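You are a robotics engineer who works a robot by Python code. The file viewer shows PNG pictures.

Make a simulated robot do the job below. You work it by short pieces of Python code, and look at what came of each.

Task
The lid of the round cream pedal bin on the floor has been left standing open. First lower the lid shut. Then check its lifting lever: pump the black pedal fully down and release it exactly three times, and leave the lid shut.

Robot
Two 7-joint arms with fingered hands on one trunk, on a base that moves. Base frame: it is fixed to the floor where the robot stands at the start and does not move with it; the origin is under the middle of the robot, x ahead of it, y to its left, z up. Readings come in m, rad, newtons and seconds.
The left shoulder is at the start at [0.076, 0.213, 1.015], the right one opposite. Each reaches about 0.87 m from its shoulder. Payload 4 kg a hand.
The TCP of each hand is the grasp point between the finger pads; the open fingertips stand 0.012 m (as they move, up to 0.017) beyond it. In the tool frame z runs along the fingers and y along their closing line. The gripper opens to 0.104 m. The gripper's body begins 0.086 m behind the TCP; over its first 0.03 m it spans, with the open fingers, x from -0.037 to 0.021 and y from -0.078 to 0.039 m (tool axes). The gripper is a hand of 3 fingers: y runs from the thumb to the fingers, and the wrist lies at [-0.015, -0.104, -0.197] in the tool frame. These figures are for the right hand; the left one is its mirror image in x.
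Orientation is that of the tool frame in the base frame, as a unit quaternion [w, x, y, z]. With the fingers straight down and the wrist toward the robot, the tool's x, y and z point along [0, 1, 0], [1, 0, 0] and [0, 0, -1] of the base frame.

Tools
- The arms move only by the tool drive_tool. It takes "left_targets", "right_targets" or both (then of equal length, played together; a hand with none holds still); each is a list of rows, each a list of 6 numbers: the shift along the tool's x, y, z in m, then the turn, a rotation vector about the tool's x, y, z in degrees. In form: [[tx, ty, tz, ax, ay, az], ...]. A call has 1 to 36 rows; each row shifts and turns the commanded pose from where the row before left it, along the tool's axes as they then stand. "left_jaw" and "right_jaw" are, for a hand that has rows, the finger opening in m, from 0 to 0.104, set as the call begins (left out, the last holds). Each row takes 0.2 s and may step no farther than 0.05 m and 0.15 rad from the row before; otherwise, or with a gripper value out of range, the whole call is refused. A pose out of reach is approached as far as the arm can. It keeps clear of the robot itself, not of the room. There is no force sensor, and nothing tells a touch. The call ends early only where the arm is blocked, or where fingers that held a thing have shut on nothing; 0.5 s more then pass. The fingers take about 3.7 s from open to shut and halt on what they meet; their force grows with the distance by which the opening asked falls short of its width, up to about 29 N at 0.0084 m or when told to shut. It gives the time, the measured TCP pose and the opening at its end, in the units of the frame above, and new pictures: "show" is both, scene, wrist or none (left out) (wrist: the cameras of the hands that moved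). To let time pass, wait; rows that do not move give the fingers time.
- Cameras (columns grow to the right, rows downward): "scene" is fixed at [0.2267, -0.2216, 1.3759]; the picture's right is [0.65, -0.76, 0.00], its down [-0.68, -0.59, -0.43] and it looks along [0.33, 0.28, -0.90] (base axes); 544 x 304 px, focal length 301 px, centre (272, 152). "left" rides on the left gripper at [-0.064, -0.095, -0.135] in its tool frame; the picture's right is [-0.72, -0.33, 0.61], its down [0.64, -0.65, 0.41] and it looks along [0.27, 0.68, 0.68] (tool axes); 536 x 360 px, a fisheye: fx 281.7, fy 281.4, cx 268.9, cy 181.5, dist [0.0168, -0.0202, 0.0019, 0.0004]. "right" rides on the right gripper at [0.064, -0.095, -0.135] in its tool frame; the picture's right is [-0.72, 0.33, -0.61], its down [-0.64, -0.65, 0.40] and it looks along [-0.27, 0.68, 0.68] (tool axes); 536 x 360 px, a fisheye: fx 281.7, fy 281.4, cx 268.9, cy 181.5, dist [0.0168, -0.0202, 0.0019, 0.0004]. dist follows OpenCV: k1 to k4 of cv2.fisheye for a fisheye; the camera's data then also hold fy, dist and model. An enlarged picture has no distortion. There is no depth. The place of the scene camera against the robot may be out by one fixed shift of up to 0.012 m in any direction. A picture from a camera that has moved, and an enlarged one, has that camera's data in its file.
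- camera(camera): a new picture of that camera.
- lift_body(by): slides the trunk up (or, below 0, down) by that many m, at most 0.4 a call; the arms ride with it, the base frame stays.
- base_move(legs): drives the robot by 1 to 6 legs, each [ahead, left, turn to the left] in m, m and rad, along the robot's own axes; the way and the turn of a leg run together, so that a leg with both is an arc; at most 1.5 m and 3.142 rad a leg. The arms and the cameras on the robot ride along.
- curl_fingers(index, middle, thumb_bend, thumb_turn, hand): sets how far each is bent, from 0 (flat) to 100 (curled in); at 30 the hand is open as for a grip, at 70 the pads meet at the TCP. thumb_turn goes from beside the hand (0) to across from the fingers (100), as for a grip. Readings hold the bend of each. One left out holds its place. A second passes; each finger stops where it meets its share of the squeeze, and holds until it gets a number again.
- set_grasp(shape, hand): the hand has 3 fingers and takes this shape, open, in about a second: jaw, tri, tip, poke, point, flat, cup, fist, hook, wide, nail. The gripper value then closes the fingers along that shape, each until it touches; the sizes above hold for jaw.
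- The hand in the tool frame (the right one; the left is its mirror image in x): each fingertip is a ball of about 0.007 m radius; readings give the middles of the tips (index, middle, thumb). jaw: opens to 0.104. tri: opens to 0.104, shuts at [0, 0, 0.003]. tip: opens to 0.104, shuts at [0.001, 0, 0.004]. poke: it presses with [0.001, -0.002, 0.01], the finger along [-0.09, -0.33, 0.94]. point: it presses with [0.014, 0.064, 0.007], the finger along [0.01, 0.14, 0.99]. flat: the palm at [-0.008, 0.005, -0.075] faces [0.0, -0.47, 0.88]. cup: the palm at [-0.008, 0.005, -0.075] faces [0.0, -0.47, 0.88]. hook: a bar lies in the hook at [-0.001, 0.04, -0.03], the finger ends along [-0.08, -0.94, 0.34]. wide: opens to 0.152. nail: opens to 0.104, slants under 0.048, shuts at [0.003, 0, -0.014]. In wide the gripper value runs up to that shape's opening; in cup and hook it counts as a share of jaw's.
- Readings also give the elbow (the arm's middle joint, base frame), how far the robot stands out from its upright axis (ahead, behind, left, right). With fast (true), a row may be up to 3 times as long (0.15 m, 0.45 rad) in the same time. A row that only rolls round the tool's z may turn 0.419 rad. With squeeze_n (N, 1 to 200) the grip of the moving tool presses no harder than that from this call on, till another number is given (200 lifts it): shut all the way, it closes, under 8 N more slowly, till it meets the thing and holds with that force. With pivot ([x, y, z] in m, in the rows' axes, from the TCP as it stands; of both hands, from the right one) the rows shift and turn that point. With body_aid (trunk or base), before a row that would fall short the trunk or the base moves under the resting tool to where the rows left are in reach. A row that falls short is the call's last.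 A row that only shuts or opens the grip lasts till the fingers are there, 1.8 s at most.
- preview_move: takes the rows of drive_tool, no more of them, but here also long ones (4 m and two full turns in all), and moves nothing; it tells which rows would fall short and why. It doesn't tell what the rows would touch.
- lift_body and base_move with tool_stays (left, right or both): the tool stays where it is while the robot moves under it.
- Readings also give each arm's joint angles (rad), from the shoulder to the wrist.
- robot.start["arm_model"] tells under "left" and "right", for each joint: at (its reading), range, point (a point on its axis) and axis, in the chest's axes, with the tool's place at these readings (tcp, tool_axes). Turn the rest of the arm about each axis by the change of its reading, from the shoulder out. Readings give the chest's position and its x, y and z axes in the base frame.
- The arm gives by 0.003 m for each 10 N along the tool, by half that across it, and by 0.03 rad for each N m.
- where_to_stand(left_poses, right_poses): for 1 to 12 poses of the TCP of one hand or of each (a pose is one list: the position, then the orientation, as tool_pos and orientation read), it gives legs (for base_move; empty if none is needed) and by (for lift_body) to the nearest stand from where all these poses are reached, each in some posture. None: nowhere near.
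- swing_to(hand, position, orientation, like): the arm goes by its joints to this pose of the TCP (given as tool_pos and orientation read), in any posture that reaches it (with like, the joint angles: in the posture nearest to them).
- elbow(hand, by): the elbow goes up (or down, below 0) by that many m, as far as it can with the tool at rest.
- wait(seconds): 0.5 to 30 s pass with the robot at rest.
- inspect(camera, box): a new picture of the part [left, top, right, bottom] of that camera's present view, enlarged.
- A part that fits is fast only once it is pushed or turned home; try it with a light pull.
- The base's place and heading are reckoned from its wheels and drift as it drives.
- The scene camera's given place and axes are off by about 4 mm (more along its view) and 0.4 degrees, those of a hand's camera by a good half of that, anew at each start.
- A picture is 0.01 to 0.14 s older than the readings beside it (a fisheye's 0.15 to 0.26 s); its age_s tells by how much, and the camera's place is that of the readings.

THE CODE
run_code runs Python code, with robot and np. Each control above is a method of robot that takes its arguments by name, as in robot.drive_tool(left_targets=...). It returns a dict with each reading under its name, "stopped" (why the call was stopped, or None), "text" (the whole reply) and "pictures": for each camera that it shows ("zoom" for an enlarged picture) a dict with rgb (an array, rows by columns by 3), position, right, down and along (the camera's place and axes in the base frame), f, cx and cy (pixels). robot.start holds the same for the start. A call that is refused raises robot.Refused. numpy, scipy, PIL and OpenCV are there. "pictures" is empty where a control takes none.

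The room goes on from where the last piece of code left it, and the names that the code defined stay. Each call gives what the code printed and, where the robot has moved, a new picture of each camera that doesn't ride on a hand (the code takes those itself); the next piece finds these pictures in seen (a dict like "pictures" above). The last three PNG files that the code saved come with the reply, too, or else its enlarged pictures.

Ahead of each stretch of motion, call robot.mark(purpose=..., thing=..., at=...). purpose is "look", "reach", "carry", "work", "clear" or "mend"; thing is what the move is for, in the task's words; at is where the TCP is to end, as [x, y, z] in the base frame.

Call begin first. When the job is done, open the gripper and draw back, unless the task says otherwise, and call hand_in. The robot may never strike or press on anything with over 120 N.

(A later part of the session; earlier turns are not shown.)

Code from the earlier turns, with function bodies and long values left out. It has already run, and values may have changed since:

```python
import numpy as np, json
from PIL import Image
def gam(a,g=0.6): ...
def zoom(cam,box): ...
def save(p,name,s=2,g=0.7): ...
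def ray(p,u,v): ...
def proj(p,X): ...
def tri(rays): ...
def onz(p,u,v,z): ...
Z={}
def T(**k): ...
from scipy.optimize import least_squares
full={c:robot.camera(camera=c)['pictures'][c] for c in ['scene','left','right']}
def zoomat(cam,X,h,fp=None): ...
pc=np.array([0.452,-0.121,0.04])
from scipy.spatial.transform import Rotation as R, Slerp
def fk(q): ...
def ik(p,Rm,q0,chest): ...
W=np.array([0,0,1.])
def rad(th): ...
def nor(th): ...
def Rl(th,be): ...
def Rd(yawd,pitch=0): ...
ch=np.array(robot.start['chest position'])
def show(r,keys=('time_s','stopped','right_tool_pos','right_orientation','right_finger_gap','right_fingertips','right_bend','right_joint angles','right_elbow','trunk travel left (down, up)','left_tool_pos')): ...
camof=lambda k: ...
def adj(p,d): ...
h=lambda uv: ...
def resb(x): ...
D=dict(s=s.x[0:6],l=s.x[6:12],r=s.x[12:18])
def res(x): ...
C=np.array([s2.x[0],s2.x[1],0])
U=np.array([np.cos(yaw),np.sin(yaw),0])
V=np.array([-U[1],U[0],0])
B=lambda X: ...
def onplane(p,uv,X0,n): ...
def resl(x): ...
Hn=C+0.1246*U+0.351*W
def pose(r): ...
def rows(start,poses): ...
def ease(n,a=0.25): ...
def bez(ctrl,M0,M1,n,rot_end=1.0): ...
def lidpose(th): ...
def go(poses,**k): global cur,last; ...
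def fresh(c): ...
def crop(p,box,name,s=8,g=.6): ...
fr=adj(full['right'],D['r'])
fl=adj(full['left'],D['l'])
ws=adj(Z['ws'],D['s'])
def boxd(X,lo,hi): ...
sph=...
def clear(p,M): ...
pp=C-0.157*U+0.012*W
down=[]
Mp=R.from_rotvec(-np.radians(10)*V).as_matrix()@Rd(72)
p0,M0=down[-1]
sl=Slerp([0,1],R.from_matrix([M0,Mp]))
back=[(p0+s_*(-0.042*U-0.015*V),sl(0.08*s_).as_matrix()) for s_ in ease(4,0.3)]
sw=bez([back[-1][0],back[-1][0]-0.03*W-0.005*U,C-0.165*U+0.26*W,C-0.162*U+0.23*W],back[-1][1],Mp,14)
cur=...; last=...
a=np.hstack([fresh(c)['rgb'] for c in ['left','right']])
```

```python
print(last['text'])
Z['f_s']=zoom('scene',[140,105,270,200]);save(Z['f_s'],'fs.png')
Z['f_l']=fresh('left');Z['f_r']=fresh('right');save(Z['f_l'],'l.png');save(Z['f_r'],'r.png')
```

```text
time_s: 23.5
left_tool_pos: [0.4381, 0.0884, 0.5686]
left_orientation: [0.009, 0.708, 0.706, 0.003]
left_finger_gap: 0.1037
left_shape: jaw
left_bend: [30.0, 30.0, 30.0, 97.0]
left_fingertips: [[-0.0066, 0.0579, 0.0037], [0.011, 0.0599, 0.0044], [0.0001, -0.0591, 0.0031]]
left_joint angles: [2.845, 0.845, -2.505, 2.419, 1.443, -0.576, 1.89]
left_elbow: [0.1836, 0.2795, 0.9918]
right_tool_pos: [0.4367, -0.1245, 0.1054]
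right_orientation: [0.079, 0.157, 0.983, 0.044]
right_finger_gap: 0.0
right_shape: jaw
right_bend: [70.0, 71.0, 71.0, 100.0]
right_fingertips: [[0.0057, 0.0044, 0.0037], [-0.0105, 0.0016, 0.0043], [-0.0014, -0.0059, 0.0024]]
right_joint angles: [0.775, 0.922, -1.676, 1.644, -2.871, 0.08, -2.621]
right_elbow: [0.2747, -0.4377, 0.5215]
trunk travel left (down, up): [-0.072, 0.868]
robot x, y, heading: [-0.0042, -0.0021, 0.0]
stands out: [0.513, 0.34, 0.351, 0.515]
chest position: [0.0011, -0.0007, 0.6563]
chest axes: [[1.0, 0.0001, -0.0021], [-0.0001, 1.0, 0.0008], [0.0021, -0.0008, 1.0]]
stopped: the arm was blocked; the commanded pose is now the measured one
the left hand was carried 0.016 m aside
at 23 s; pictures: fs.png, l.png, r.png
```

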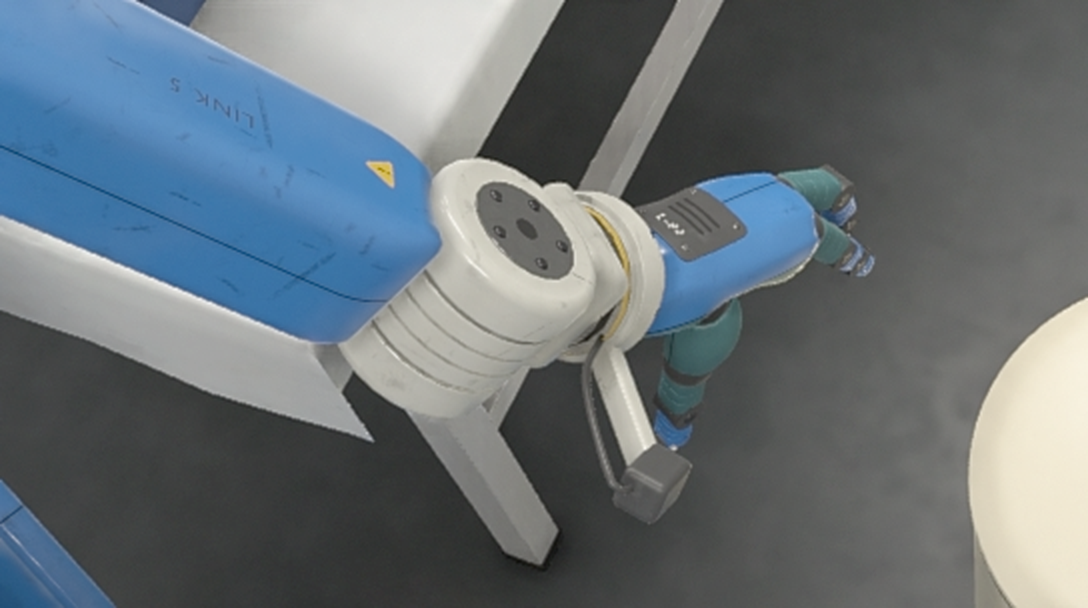

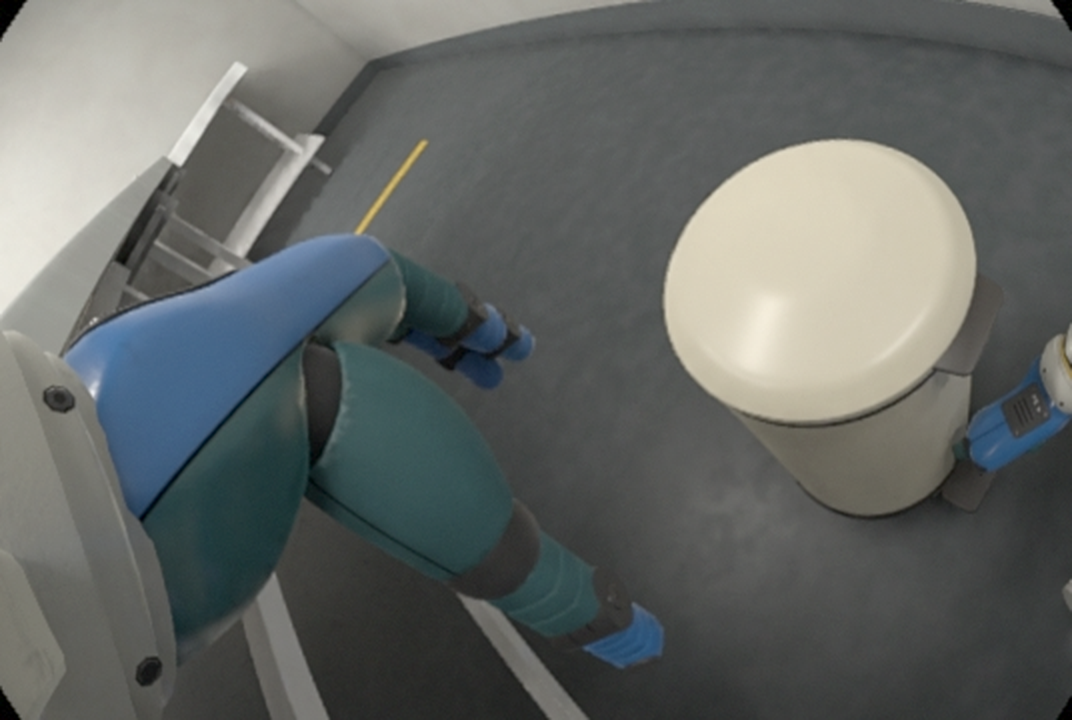

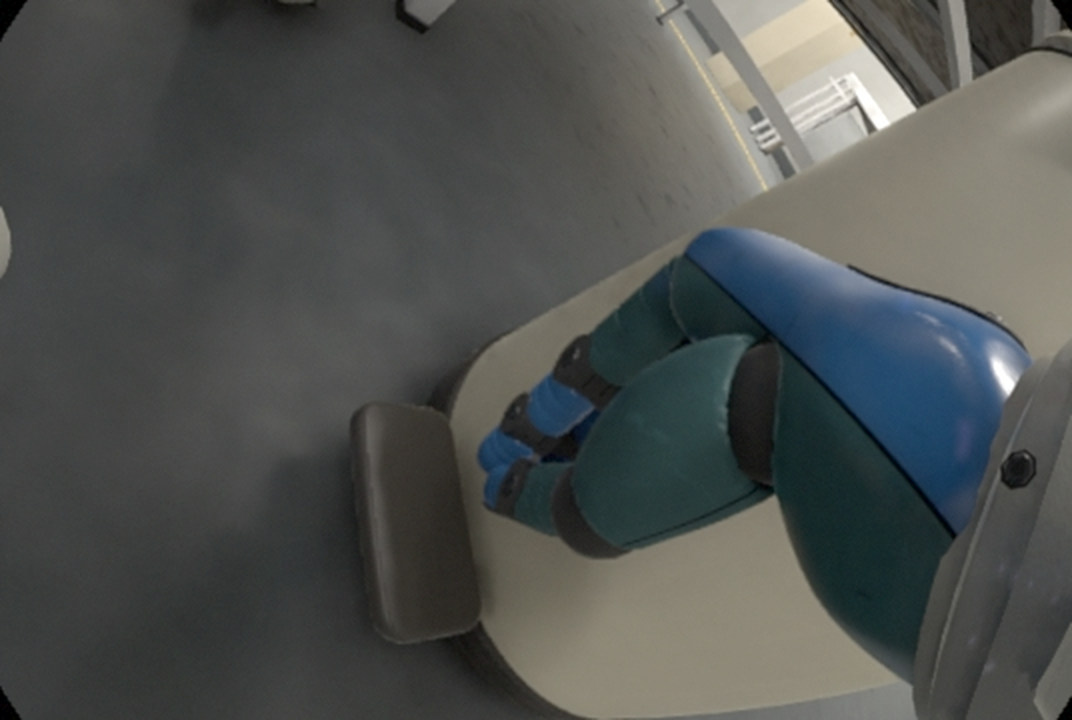

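```python
Sx=adj(full['scene'],D['s'])
X,e=tri([ray(fl,*h((247,203))),ray(adj(Z['f_l'],D['l']),*h((165,157)))]);print('far corner',X,e,proj(Sx,X))
for zt in [.72,.74,.76]:
    c=onz(Sx,169,159,zt);cb=onz(Sx,140.5,120.5,zt);cb2=onz(Sx,212,14,zt)
    print(zt,'corner',c,B(c),'chest corner',cb,B(cb),B(cb2))
print(B(X))
zt=.745;cb=onz(Sx,140.5,120.5,zt)
for n,uv,off in [('h1 root',(288,288),0),('h1',(255,310),.03),('h1b',(165,285),.03),('h2 root',(210,198),0),('h2',(170,225),.03),('h3 root',(100,78),0),('h3',(50,108),.03),('edge',(250,165),0)]:
    o,d=ray(Sx,uv[0]/3,uv[1]/3);print(n,o+d*((cb-off*U-o)@U)/(d@U))
def lpose(r):
    q=r['left_orientation'];return np.array(r['left_tool_pos']),R.from_quat([q[1],q[2],q[3],q[0]]).as_matrix()
lc=lpose(last)
for dv in [(0.02,-0.035,0.04),(0.03,-0.04,0.02),(0.01,-0.03,0.06)]:
    print(dv,robot.preview_move(left_targets=rows(lc,[(lc[0]+s_*np.array(dv),lc[1]) for s_ in ease(4)]))['text'])
Z['g_s']=zoom('scene',[0,0,230,190]);save(Z['g_s'],'gs.png')
cur=pose(last)
print(robot.preview_move(right_targets=rows(cur,[(C-0.158*U+z*W,Mp) for z in (.08,.05,.03,.02,.01)]))['text'])
```

```text
far corner [1.903  0.7292 0.7444] [0.0041, 0.0041] [[ 352.0845 -158.947 ]]
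0.72 corner [0.2844 0.1568 0.72  ] [-0.2088  0.3165  0.72  ] chest corner [0.3087 0.2946 0.72  ] [-0.139   0.4378  0.72  ] [0.2756 0.4344 0.72  ]
0.74 corner [0.2824 0.1452 0.74  ] [-0.2146  0.3063  0.74  ] chest corner [0.306  0.2788 0.74  ] [-0.1469  0.4239  0.74  ] [0.2551 0.4206 0.74  ]
0.76 corner [0.2805 0.1335 0.76  ] [-0.2204  0.296   0.76  ] chest corner [0.3033 0.263  0.76  ] [-0.1549  0.41    0.76  ] [0.2346 0.4067 0.76  ]
[1.508  0.3034 0.7444]
h1 root [0.2728 0.3644 0.7996]
h1 [0.2436 0.3571 0.8087]
h1b [0.2119 0.4446 0.7958]
h2 root [0.2733 0.3631 0.902 ]
h2 [0.2426 0.3599 0.9047]
h3 root [0.2718 0.3673 1.0012]
h3 [0.2405 0.3656 1.0023]
edge [0.2975 0.2963 0.9592]
(0.02, -0.035, 0.04) every row is in reach
left fingertips at the last pose, as now bent (base frame): [[0.515, 0.047, 0.608], [0.516, 0.064, 0.607], [0.398, 0.053, 0.607]]
(0.03, -0.04, 0.02) every row is in reach
left fingertips at the last pose, as now bent (base frame): [[0.525, 0.042, 0.588], [0.526, 0.059, 0.587], [0.408, 0.048, 0.587]]
(0.01, -0.03, 0.06) every row is in reach
left fingertips at the last pose, as now bent (base frame): [[0.505, 0.052, 0.628], [0.506, 0.069, 0.627], [0.388, 0.058, 0.627]]
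every row is in reach
right fingertips at the last pose, as now bent (base frame): [[0.437, -0.118, 0.005], [0.453, -0.125, 0.007], [0.44, -0.129, 0.006]]
at 23 s; pictures: scene, gs.png
```

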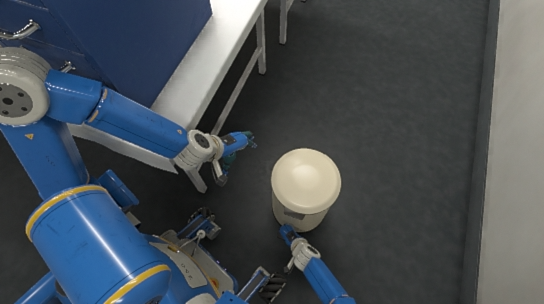

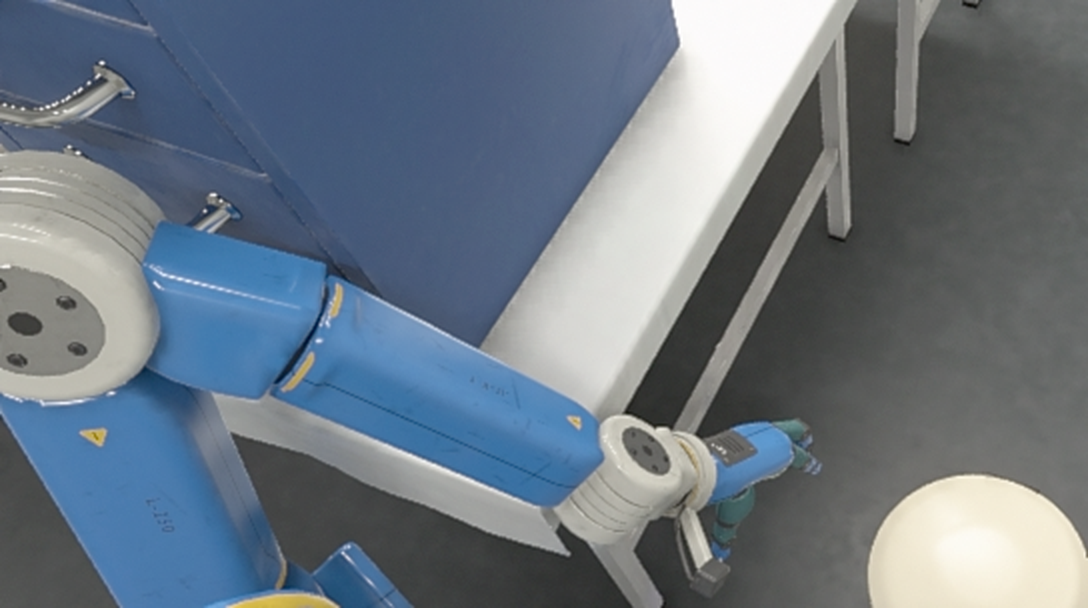

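```python
dv=np.array([0.012,-0.035,0.04])
robot.mark(purpose='mend',thing='left wrist at the table corner',at=[float(a) for a in lc[0]+dv])
last=robot.drive_tool(left_targets=rows(lc,[(lc[0]+s_*dv,lc[1]) for s_ in ease(5,.3)]));print(last['text'])
Z['h_s']=zoom('scene',[0,0,230,190]);save(Z['h_s'],'hs.png')
Z['h_r']=zoomat('right',pc,80);save(Z['h_r'],'rz.png',2,.6);save(Z['d_r'],'dr.png',2,.6)
```

```text
time_s: 25.5
left_tool_pos: [0.4485, 0.0541, 0.6095]
left_orientation: [0.009, 0.708, 0.706, 0.003]
left_finger_gap: 0.1037
left_shape: jaw
left_bend: [30.0, 30.0, 30.0, 97.0]
left_fingertips: [[-0.0066, 0.0579, 0.0037], [0.011, 0.0599, 0.0044], [0.0001, -0.0591, 0.0031]]
left_joint angles: [2.698, 0.967, -2.208, 2.299, 1.623, -0.843, 1.695]
left_elbow: [0.2093, 0.3146, 0.9697]
right_tool_pos: [0.4368, -0.1249, 0.105]
right_orientation: [0.079, 0.157, 0.983, 0.044]
right_finger_gap: 0.0
right_shape: jaw
right_bend: [70.0, 71.0, 71.0, 100.0]
right_fingertips: [[0.0057, 0.0044, 0.0037], [-0.0105, 0.0016, 0.0043], [-0.0014, -0.0059, 0.0024]]
right_joint angles: [0.775, 0.92, -1.676, 1.641, -2.873, 0.079, -2.623]
right_elbow: [0.2767, -0.4369, 0.5188]
left joints allow a turn about the tool's z of: [4.189, -2.269]
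trunk travel left (down, up): [-0.072, 0.868]
robot x, y, heading: [-0.0042, -0.0023, 0.0]
stands out: [0.524, 0.34, 0.389, 0.515]
chest position: [0.001, -0.0007, 0.6566]
chest axes: [[1.0, 0.0, -0.002], [0.0, 1.0, 0.0006], [0.002, -0.0006, 1.0]]
at 25 s; pictures: scene, hs.png, rz.png, dr.png
```

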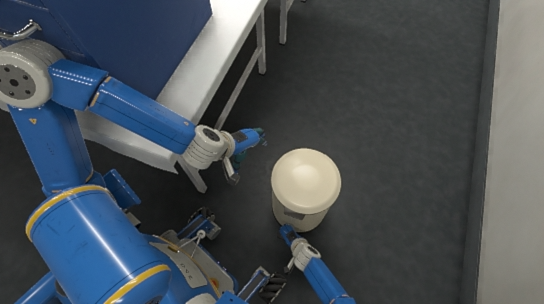

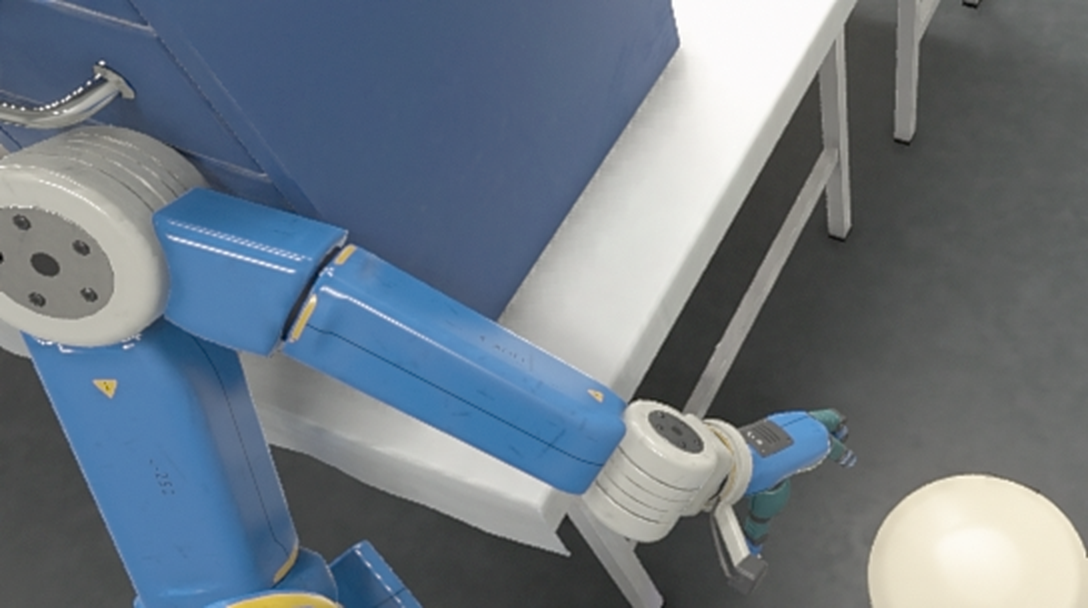

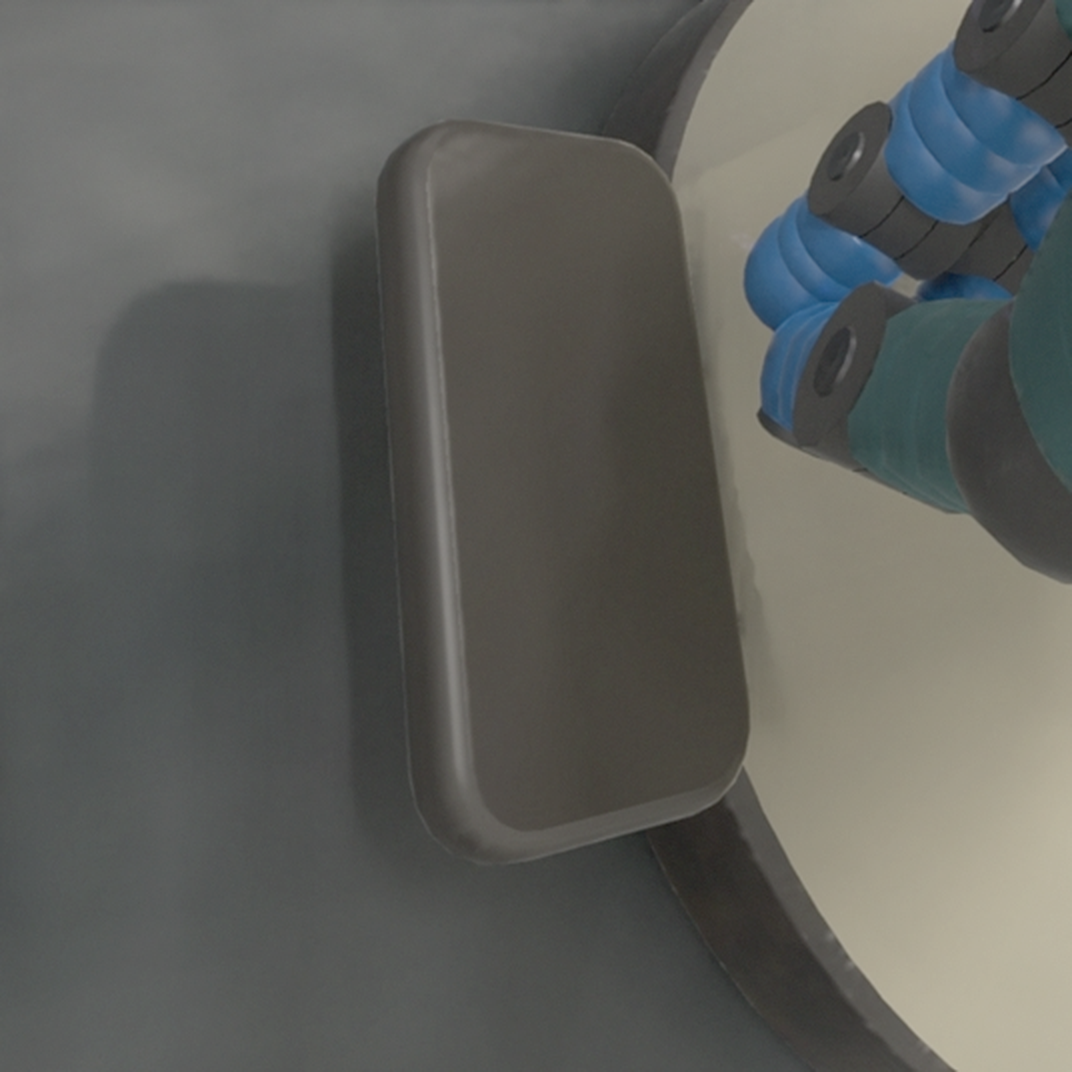

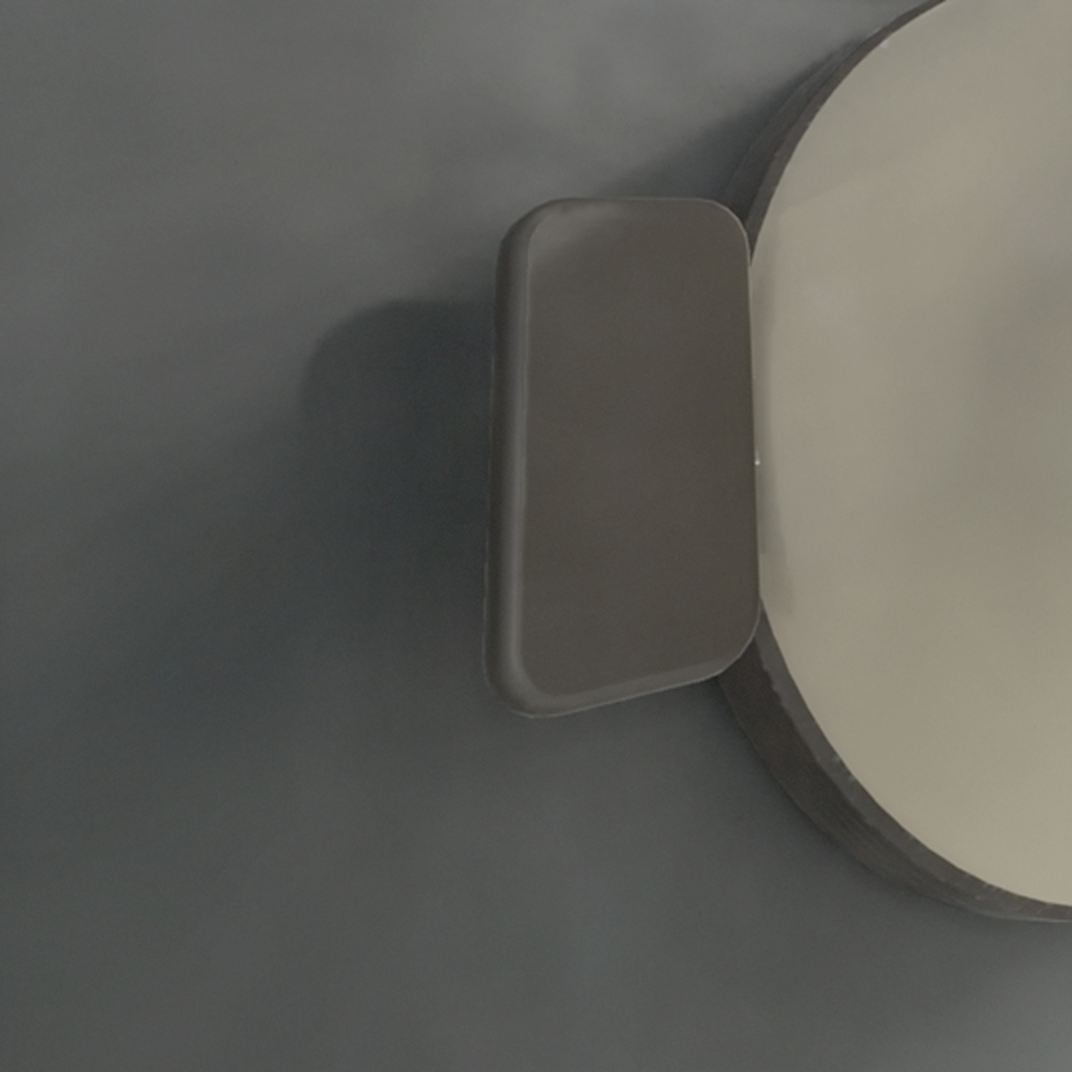

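```python
AL=robot.start['arm_model']['left']
def fkl(q):
    Rm=np.eye(3);t=np.zeros(3);J=[];Ax=[]
    for i in range(7):
        pt=np.array(AL['point'][i]);a=np.array(AL['axis'][i]);J.append(Rm@pt+t);Ax.append(Rm@a)
        Ri=R.from_rotvec(a/np.linalg.norm(a)*(q[i]-AL['at'][i])).as_matrix()
        t=Rm@(pt-Ri@pt)+t;Rm=Rm@Ri
    return Rm@np.array(AL['tcp'])+t,Rm@np.array(AL['tool_axes']).T,np.array(J),np.array(Ax)
ql=np.array(last['left_joint angles']);chn=np.array(last['chest position']);a0,M0_,J0,Ax0=fkl(ql);q=ql
for dz in [0,.01,.02,.03,.04,.05]:
    def f(q):
        a,M,J,_=fkl(q);return np.r_[(a-a0)*10,R.from_matrix(M@M0_.T).as_rotvec(),(J[3,2]-J0[3,2]-dz)*10]
    q=least_squares(f,q).x;_,_,J,Ax=fkl(q);E=J[3]+chn;o=[]
    for hh in [(0.24,.366,1.002),(.243,.36,.905)]:
        d=np.array(hh)-E;ax=d@Ax[3];o.append((round(float(ax),3),round(float(np.linalg.norm(d-ax*Ax[3])),3)))
    print(dz,q.round(2),E,o)
# pedal top: back edge and front edge of the flat top
def edge(pairs):
    def f(x):
        o=[]
        for k,uv in pairs:
            p=adj(Z[k],D['l']) if k in('pl','pl2','c_l','e_l') else (adj(Z[k],D['r']) if k in('pr','pr2') else Z[k])
            o.append(B(onz(p,*h(uv),x[1]))[0]-x[0])
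        return o
    s=least_squares(f,[-.15,.03]);return s.x,np.round(s.fun,4)
print('back',edge([('h_r',(715,470)),('h_r',(694,300)),('d_r',(754,400)),('d_r',(758,560)),('c_l',(340,475)),('pr2',(690,428))]))
print('front',edge([('h_r',(455,500)),('h_r',(440,300)),('d_r',(527,400)),('d_r',(524,600)),('c_l',(588,575)),('pr2',(560,601))]))
```

```text
0 [ 2.7   0.97 -2.21  2.3   1.62 -0.84  1.7 ] [0.2079 0.3165 0.9705] [(0.034, 0.057), (0.081, 0.028)]
0.01 [ 2.76  0.92 -2.28  2.3   1.65 -0.78  1.69] [0.196  0.3025 0.9805] [(0.059, 0.054), (0.1, 0.034)]
0.02 [ 2.83  0.87 -2.35  2.29  1.7  -0.7   1.68] [0.1823 0.2852 0.9905] [(0.087, 0.049), (0.122, 0.042)]
0.03 [ 2.9   0.8  -2.44  2.29  1.76 -0.6   1.65] [0.1657 0.2622 1.0005] [(0.122, 0.038), (0.147, 0.056)]
0.04 [ 2.99  0.68 -2.55  2.28  1.89 -0.45  1.57] [0.1408 0.2234 1.0105] [(0.173, 0.02), (0.183, 0.083)]
0.05 [ 3.07  0.57 -2.64  2.29  2.06 -0.32  1.45] [0.1185 0.1891 1.0137] [(0.213, 0.028), (0.209, 0.113)]
back (array([-0.1263,  0.0419]), array([ 0.0001,  0.0006, -0.0005, -0.0008,  0.0018, -0.0012]))
front (array([-0.1728,  0.0435]), array([ 0.0002,  0.0003, -0.0006, -0.0002,  0.0014, -0.0011]))
at 25 s; pictures: none, as the robot has not moved
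```

```python
robot.mark(purpose='mend',thing='left elbow near the drawer handles',at=last['left_tool_pos'])
last=robot.elbow(hand='left',by=0.025);print(last['stopped'],last['left_elbow'],last['left_tool_pos'])
PP=lambda z:(C-0.158*U+z*W,Mp)
def zpath(z0,z1,n,a=0.25): return [PP(z0+(z1-z0)*s_) for s_ in ease(n,a)]
def look(tag):
    Z[tag+'r']=zoomat('right',pc,110);Z[tag+'l']=zoom('left',[270,0,530,270]);Z[tag+'s']=zoom('scene',[255,98,375,252])
    save(Z[tag+'r'],'rz.png',2,.6);save(Z[tag+'l'],'lz.png',2,.7);save(Z[tag+'s'],'sz.png')
if last['stopped'] is None and last['left_elbow'][1]<0.295:
    robot.mark(purpose='reach',thing='black pedal',at=[float(a) for a in PP(0.062)[0]])
    go(bez([cur[0],PP(0.062)[0]],cur[1],Mp,4));look('p0')
    if last['stopped'] is None:
        robot.mark(purpose='work',thing='black pedal',at=[float(a) for a in PP(0.034)[0]])
        go(zpath(.062,.034,9));look('p1');print(last['left_elbow'])
```

```text
None [0.1765, 0.2738, 0.9946] [0.4479, 0.0535, 0.6106]
time_s 27.8
stopped None
right_tool_pos [0.4404, -0.1239, 0.0611]
right_orientation [0.075, 0.156, 0.984, 0.042]
right_finger_gap 0.0
right_fingertips [[0.008, 0.0044, 0.004], [-0.0105, 0.0016, 0.0043], [-0.0014, -0.0059, 0.0024]]
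right_bend [70.0, 71.0, 71.0, 100.0]
right_joint angles [0.728, 0.817, -1.679, 1.457, -2.873, 0.0, -2.646]
right_elbow [0.2772, -0.4141, 0.4918]
trunk travel left (down, up) [-0.072, 0.868]
left_tool_pos [0.448, 0.0537, 0.6103]
err [ 0.0005 -0.0004 -0.0009] [0.0402 0.1432 0.0219]
time_s 30.1
stopped None
right_tool_pos [0.4427, -0.1206, 0.0378]
right_orientation [0.074, 0.157, 0.984, 0.045]
right_finger_gap 0.0
right_fingertips [[0.007, 0.0007, 0.003], [-0.0118, 0.003, 0.004], [-0.0028, -0.0012, 0.0001]]
right_bend [71.0, 71.0, 72.0, 100.0]
right_joint angles [0.696, 0.756, -1.669, 1.351, -2.878, -0.051, -2.66]
right_elbow [0.2742, -0.4, 0.4725]
trunk travel left (down, up) [-0.072, 0.868]
left_tool_pos [0.4476, 0.054, 0.6106]
err [0.0028 0.0029 0.0038] [-0.2713  0.3046  0.1657]
[0.1765, 0.2738, 0.9946]
at 30 s; pictures: scene, rz.png, lz.png, sz.png
```

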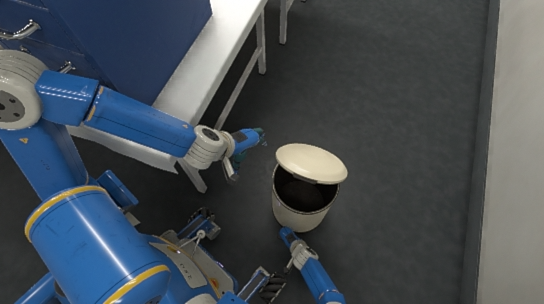

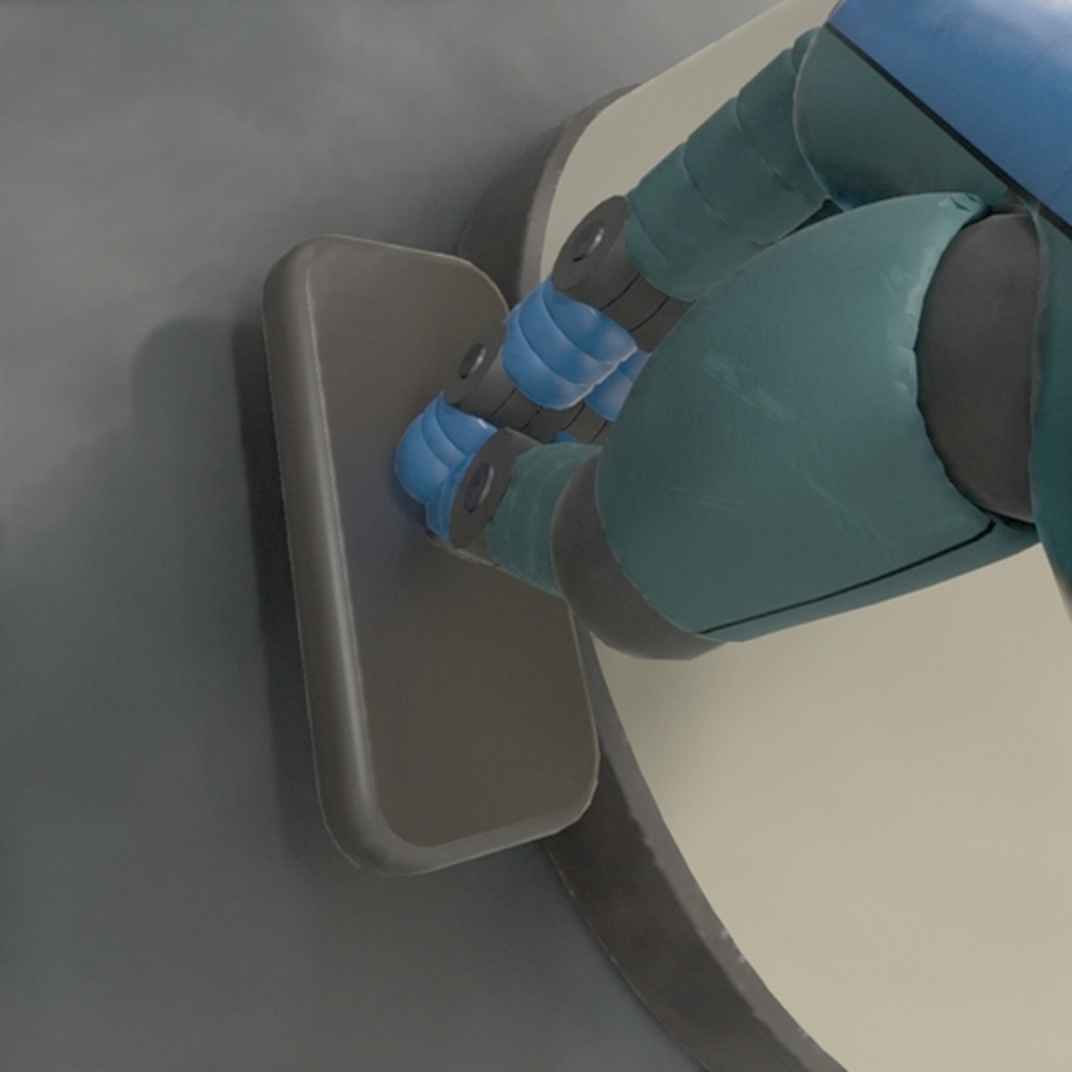

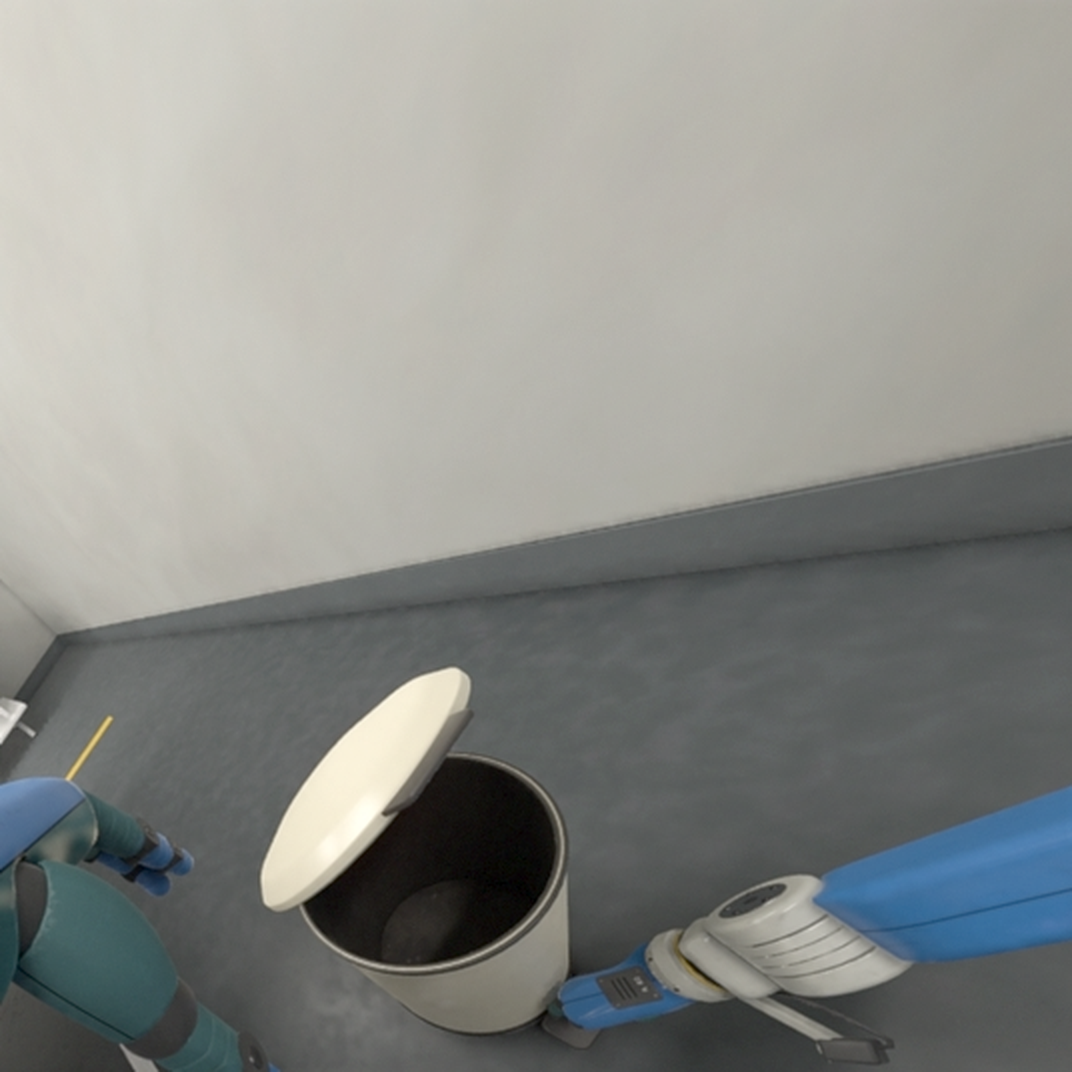

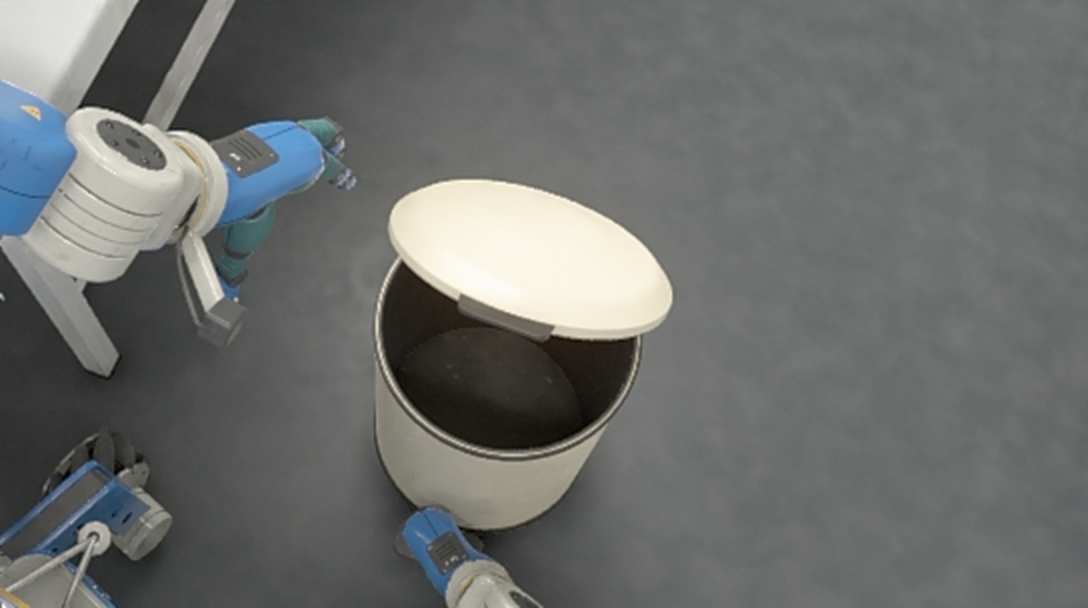

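```python
from scipy.ndimage import map_coordinates
def lidangle(p):
    p=adj(p,D['s']);gimg=p['rgb'].astype(float).mean(2);best=[]
    ph=np.radians(np.r_[np.arange(25,115,5),-np.arange(25,115,5)])
    for th in np.arange(-2,100,.25):
        c=Hn+0.1246*rad(th)
        sm=lambda X:map_coordinates(gimg,proj(p,np.array(X))[:,::-1].T,order=1).mean()
        ring=lambda r_:[c+r_*(np.cos(a)*rad(th)+np.sin(a)*V) for a in ph]
        tab=[Hn+r_*rad(th)+v*V for r_ in(.255,.263) for v in np.linspace(-.028,.028,7)]
        best.append((sm(ring(.118))-sm(ring(.131))-sm(tab),th))
    return float(max(best)[1])
print([lidangle(Z[k]) for k in('s','p0s','p1s')])
def look(tag):
    Z[tag+'r']=zoomat('right',pc,110);Z[tag+'l']=zoomat('left',pc,35);Z[tag+'s']=zoom('scene',[255,98,375,252])
    save(Z[tag+'r'],'rz.png',2,.6);save(Z[tag+'l'],'lz.png',2,.6);save(Z[tag+'s'],'sz.png');print(tag,'lid',lidangle(Z[tag+'s']))
robot.mark(purpose='work',thing='black pedal',at=[float(a) for a in PP(0.022)[0]])
go(zpath(.034,.022,6));look('p2')
```

```text
[95.0, -2.0, 40.5]
time_s 31.9
stopped None
right_tool_pos [0.4408, -0.121, 0.0257]
right_orientation [0.076, 0.155, 0.984, 0.045]
right_finger_gap 0.0
right_fingertips [[0.0079, -0.0013, 0.002], [-0.0123, 0.0015, 0.0026], [-0.0009, 0.0023, -0.0018]]
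right_bend [72.0, 71.0, 74.0, 100.0]
right_joint angles [0.674, 0.726, -1.663, 1.3, -2.882, -0.07, -2.676]
right_elbow [0.2687, -0.396, 0.4646]
trunk travel left (down, up) [-0.072, 0.868]
left_tool_pos [0.4475, 0.054, 0.6107]
err [0.0009 0.0025 0.0037] [-0.3246  0.0888 -0.0694]
p2 lid 44.25
at 32 s; pictures: scene, rz.png, lz.png, sz.png
```

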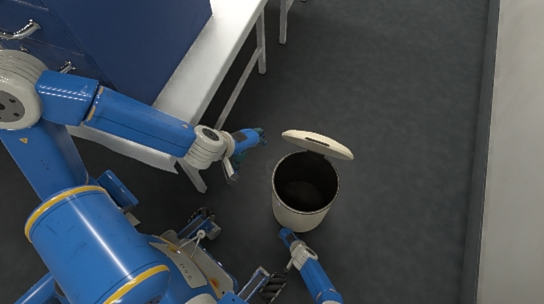

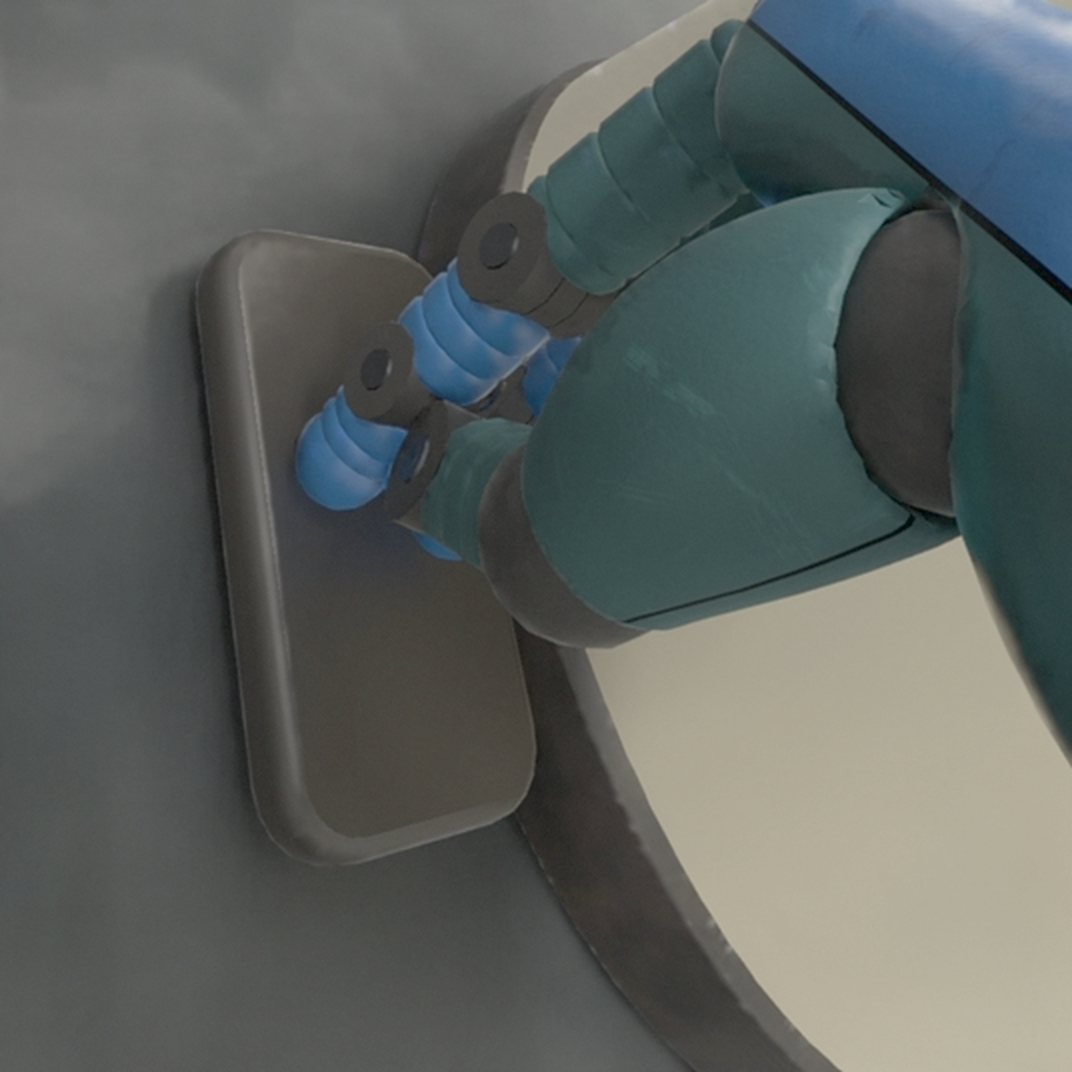

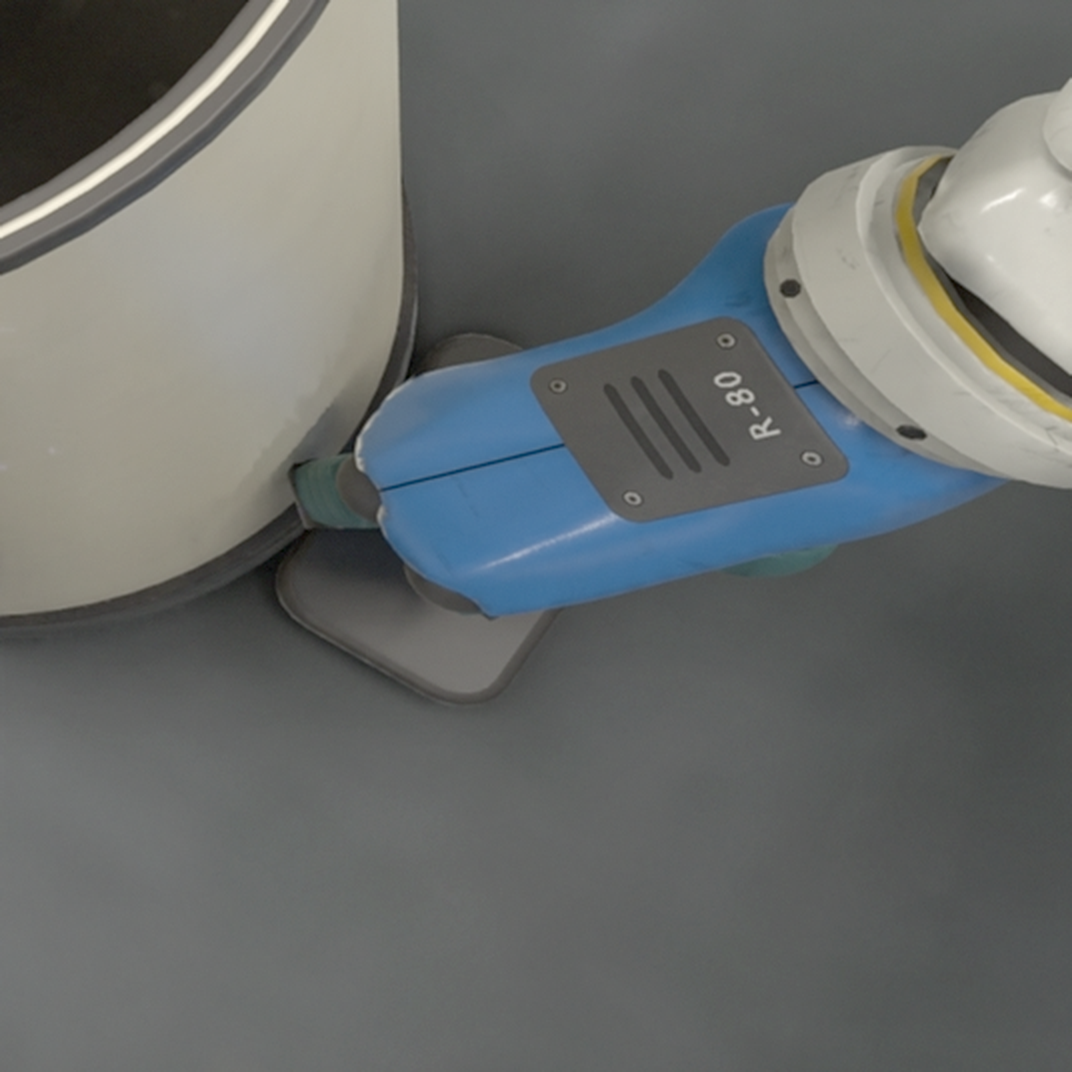

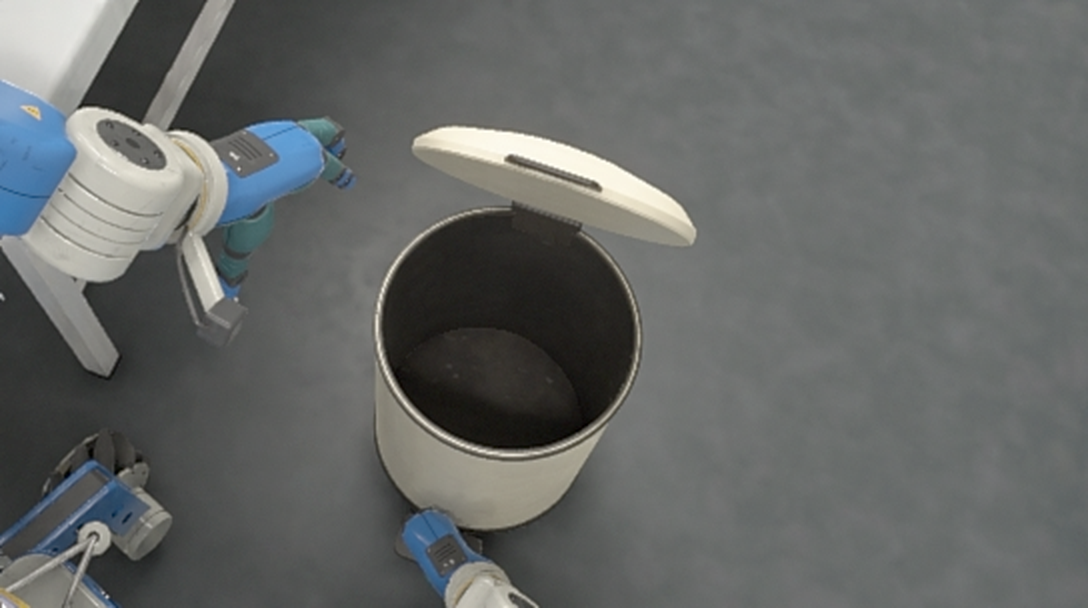

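```python
def lidangle(p):
    # outline of the bright lid: its far right and far left points
    q=adj(p,D['s']);gimg=p['rgb'].astype(float).mean(2);best=[]
    for th in np.arange(55,100,.1):
        sm=lambda X:map_coordinates(gimg,proj(q,np.array(X))[:,::-1].T,order=1).mean()
        ln=lambda r_,n_:[Hn+r_*rad(th)+n_*nor(th)+v*V for v in np.linspace(-.028,.028,15)]
        best.append((sm(ln(.245,-.006))-sm(ln(.262,.001)),th))
    return round(float(max(best)[1]),1)
print([lidangle(Z[k]) for k in('s','p2s')])
for k,uv in[('p1r',(343,550)),('p2r',(277,550))]:
    print(k,B(onplane(Z[k],uv,C-0.172*U,U)))
for k,uv in[('p1r',(590,700)),('p2r',(529,700))]:
    print(k,B(onplane(Z[k],uv,C-0.1265*U,U)))
robot.mark(purpose='work',thing='black pedal',at=[float(a) for a in PP(0.017)[0]])
go(zpath(.022,.017,3));look('p3')
```

```text
[94.9, 74.0]
p1r [-0.172  -0.008   0.0229]
p2r [-0.172  -0.0064  0.0139]
p1r [-0.1265 -0.0346  0.0271]
p2r [-0.1265 -0.0331  0.0194]
time_s 33.0
stopped None
right_tool_pos [0.4407, -0.1212, 0.0256]
right_orientation [0.076, 0.155, 0.984, 0.046]
right_finger_gap 0.002
right_fingertips [[0.0086, -0.0042, 0.0016], [-0.0113, 0.0006, 0.0021], [-0.0023, -0.0013, -0.0041]]
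right_bend [72.0, 72.0, 65.0, 100.0]
right_joint angles [0.675, 0.721, -1.663, 1.288, -2.878, -0.08, -2.676]
right_elbow [0.2713, -0.3918, 0.4651]
trunk travel left (down, up) [-0.072, 0.868]
left_tool_pos [0.4484, 0.0535, 0.6104]
err [0.0008 0.0023 0.0086] [-0.4373  0.1067 -0.0607]
p3 lid 74.1
at 33 s; pictures: scene, rz.png, lz.png, sz.png
```

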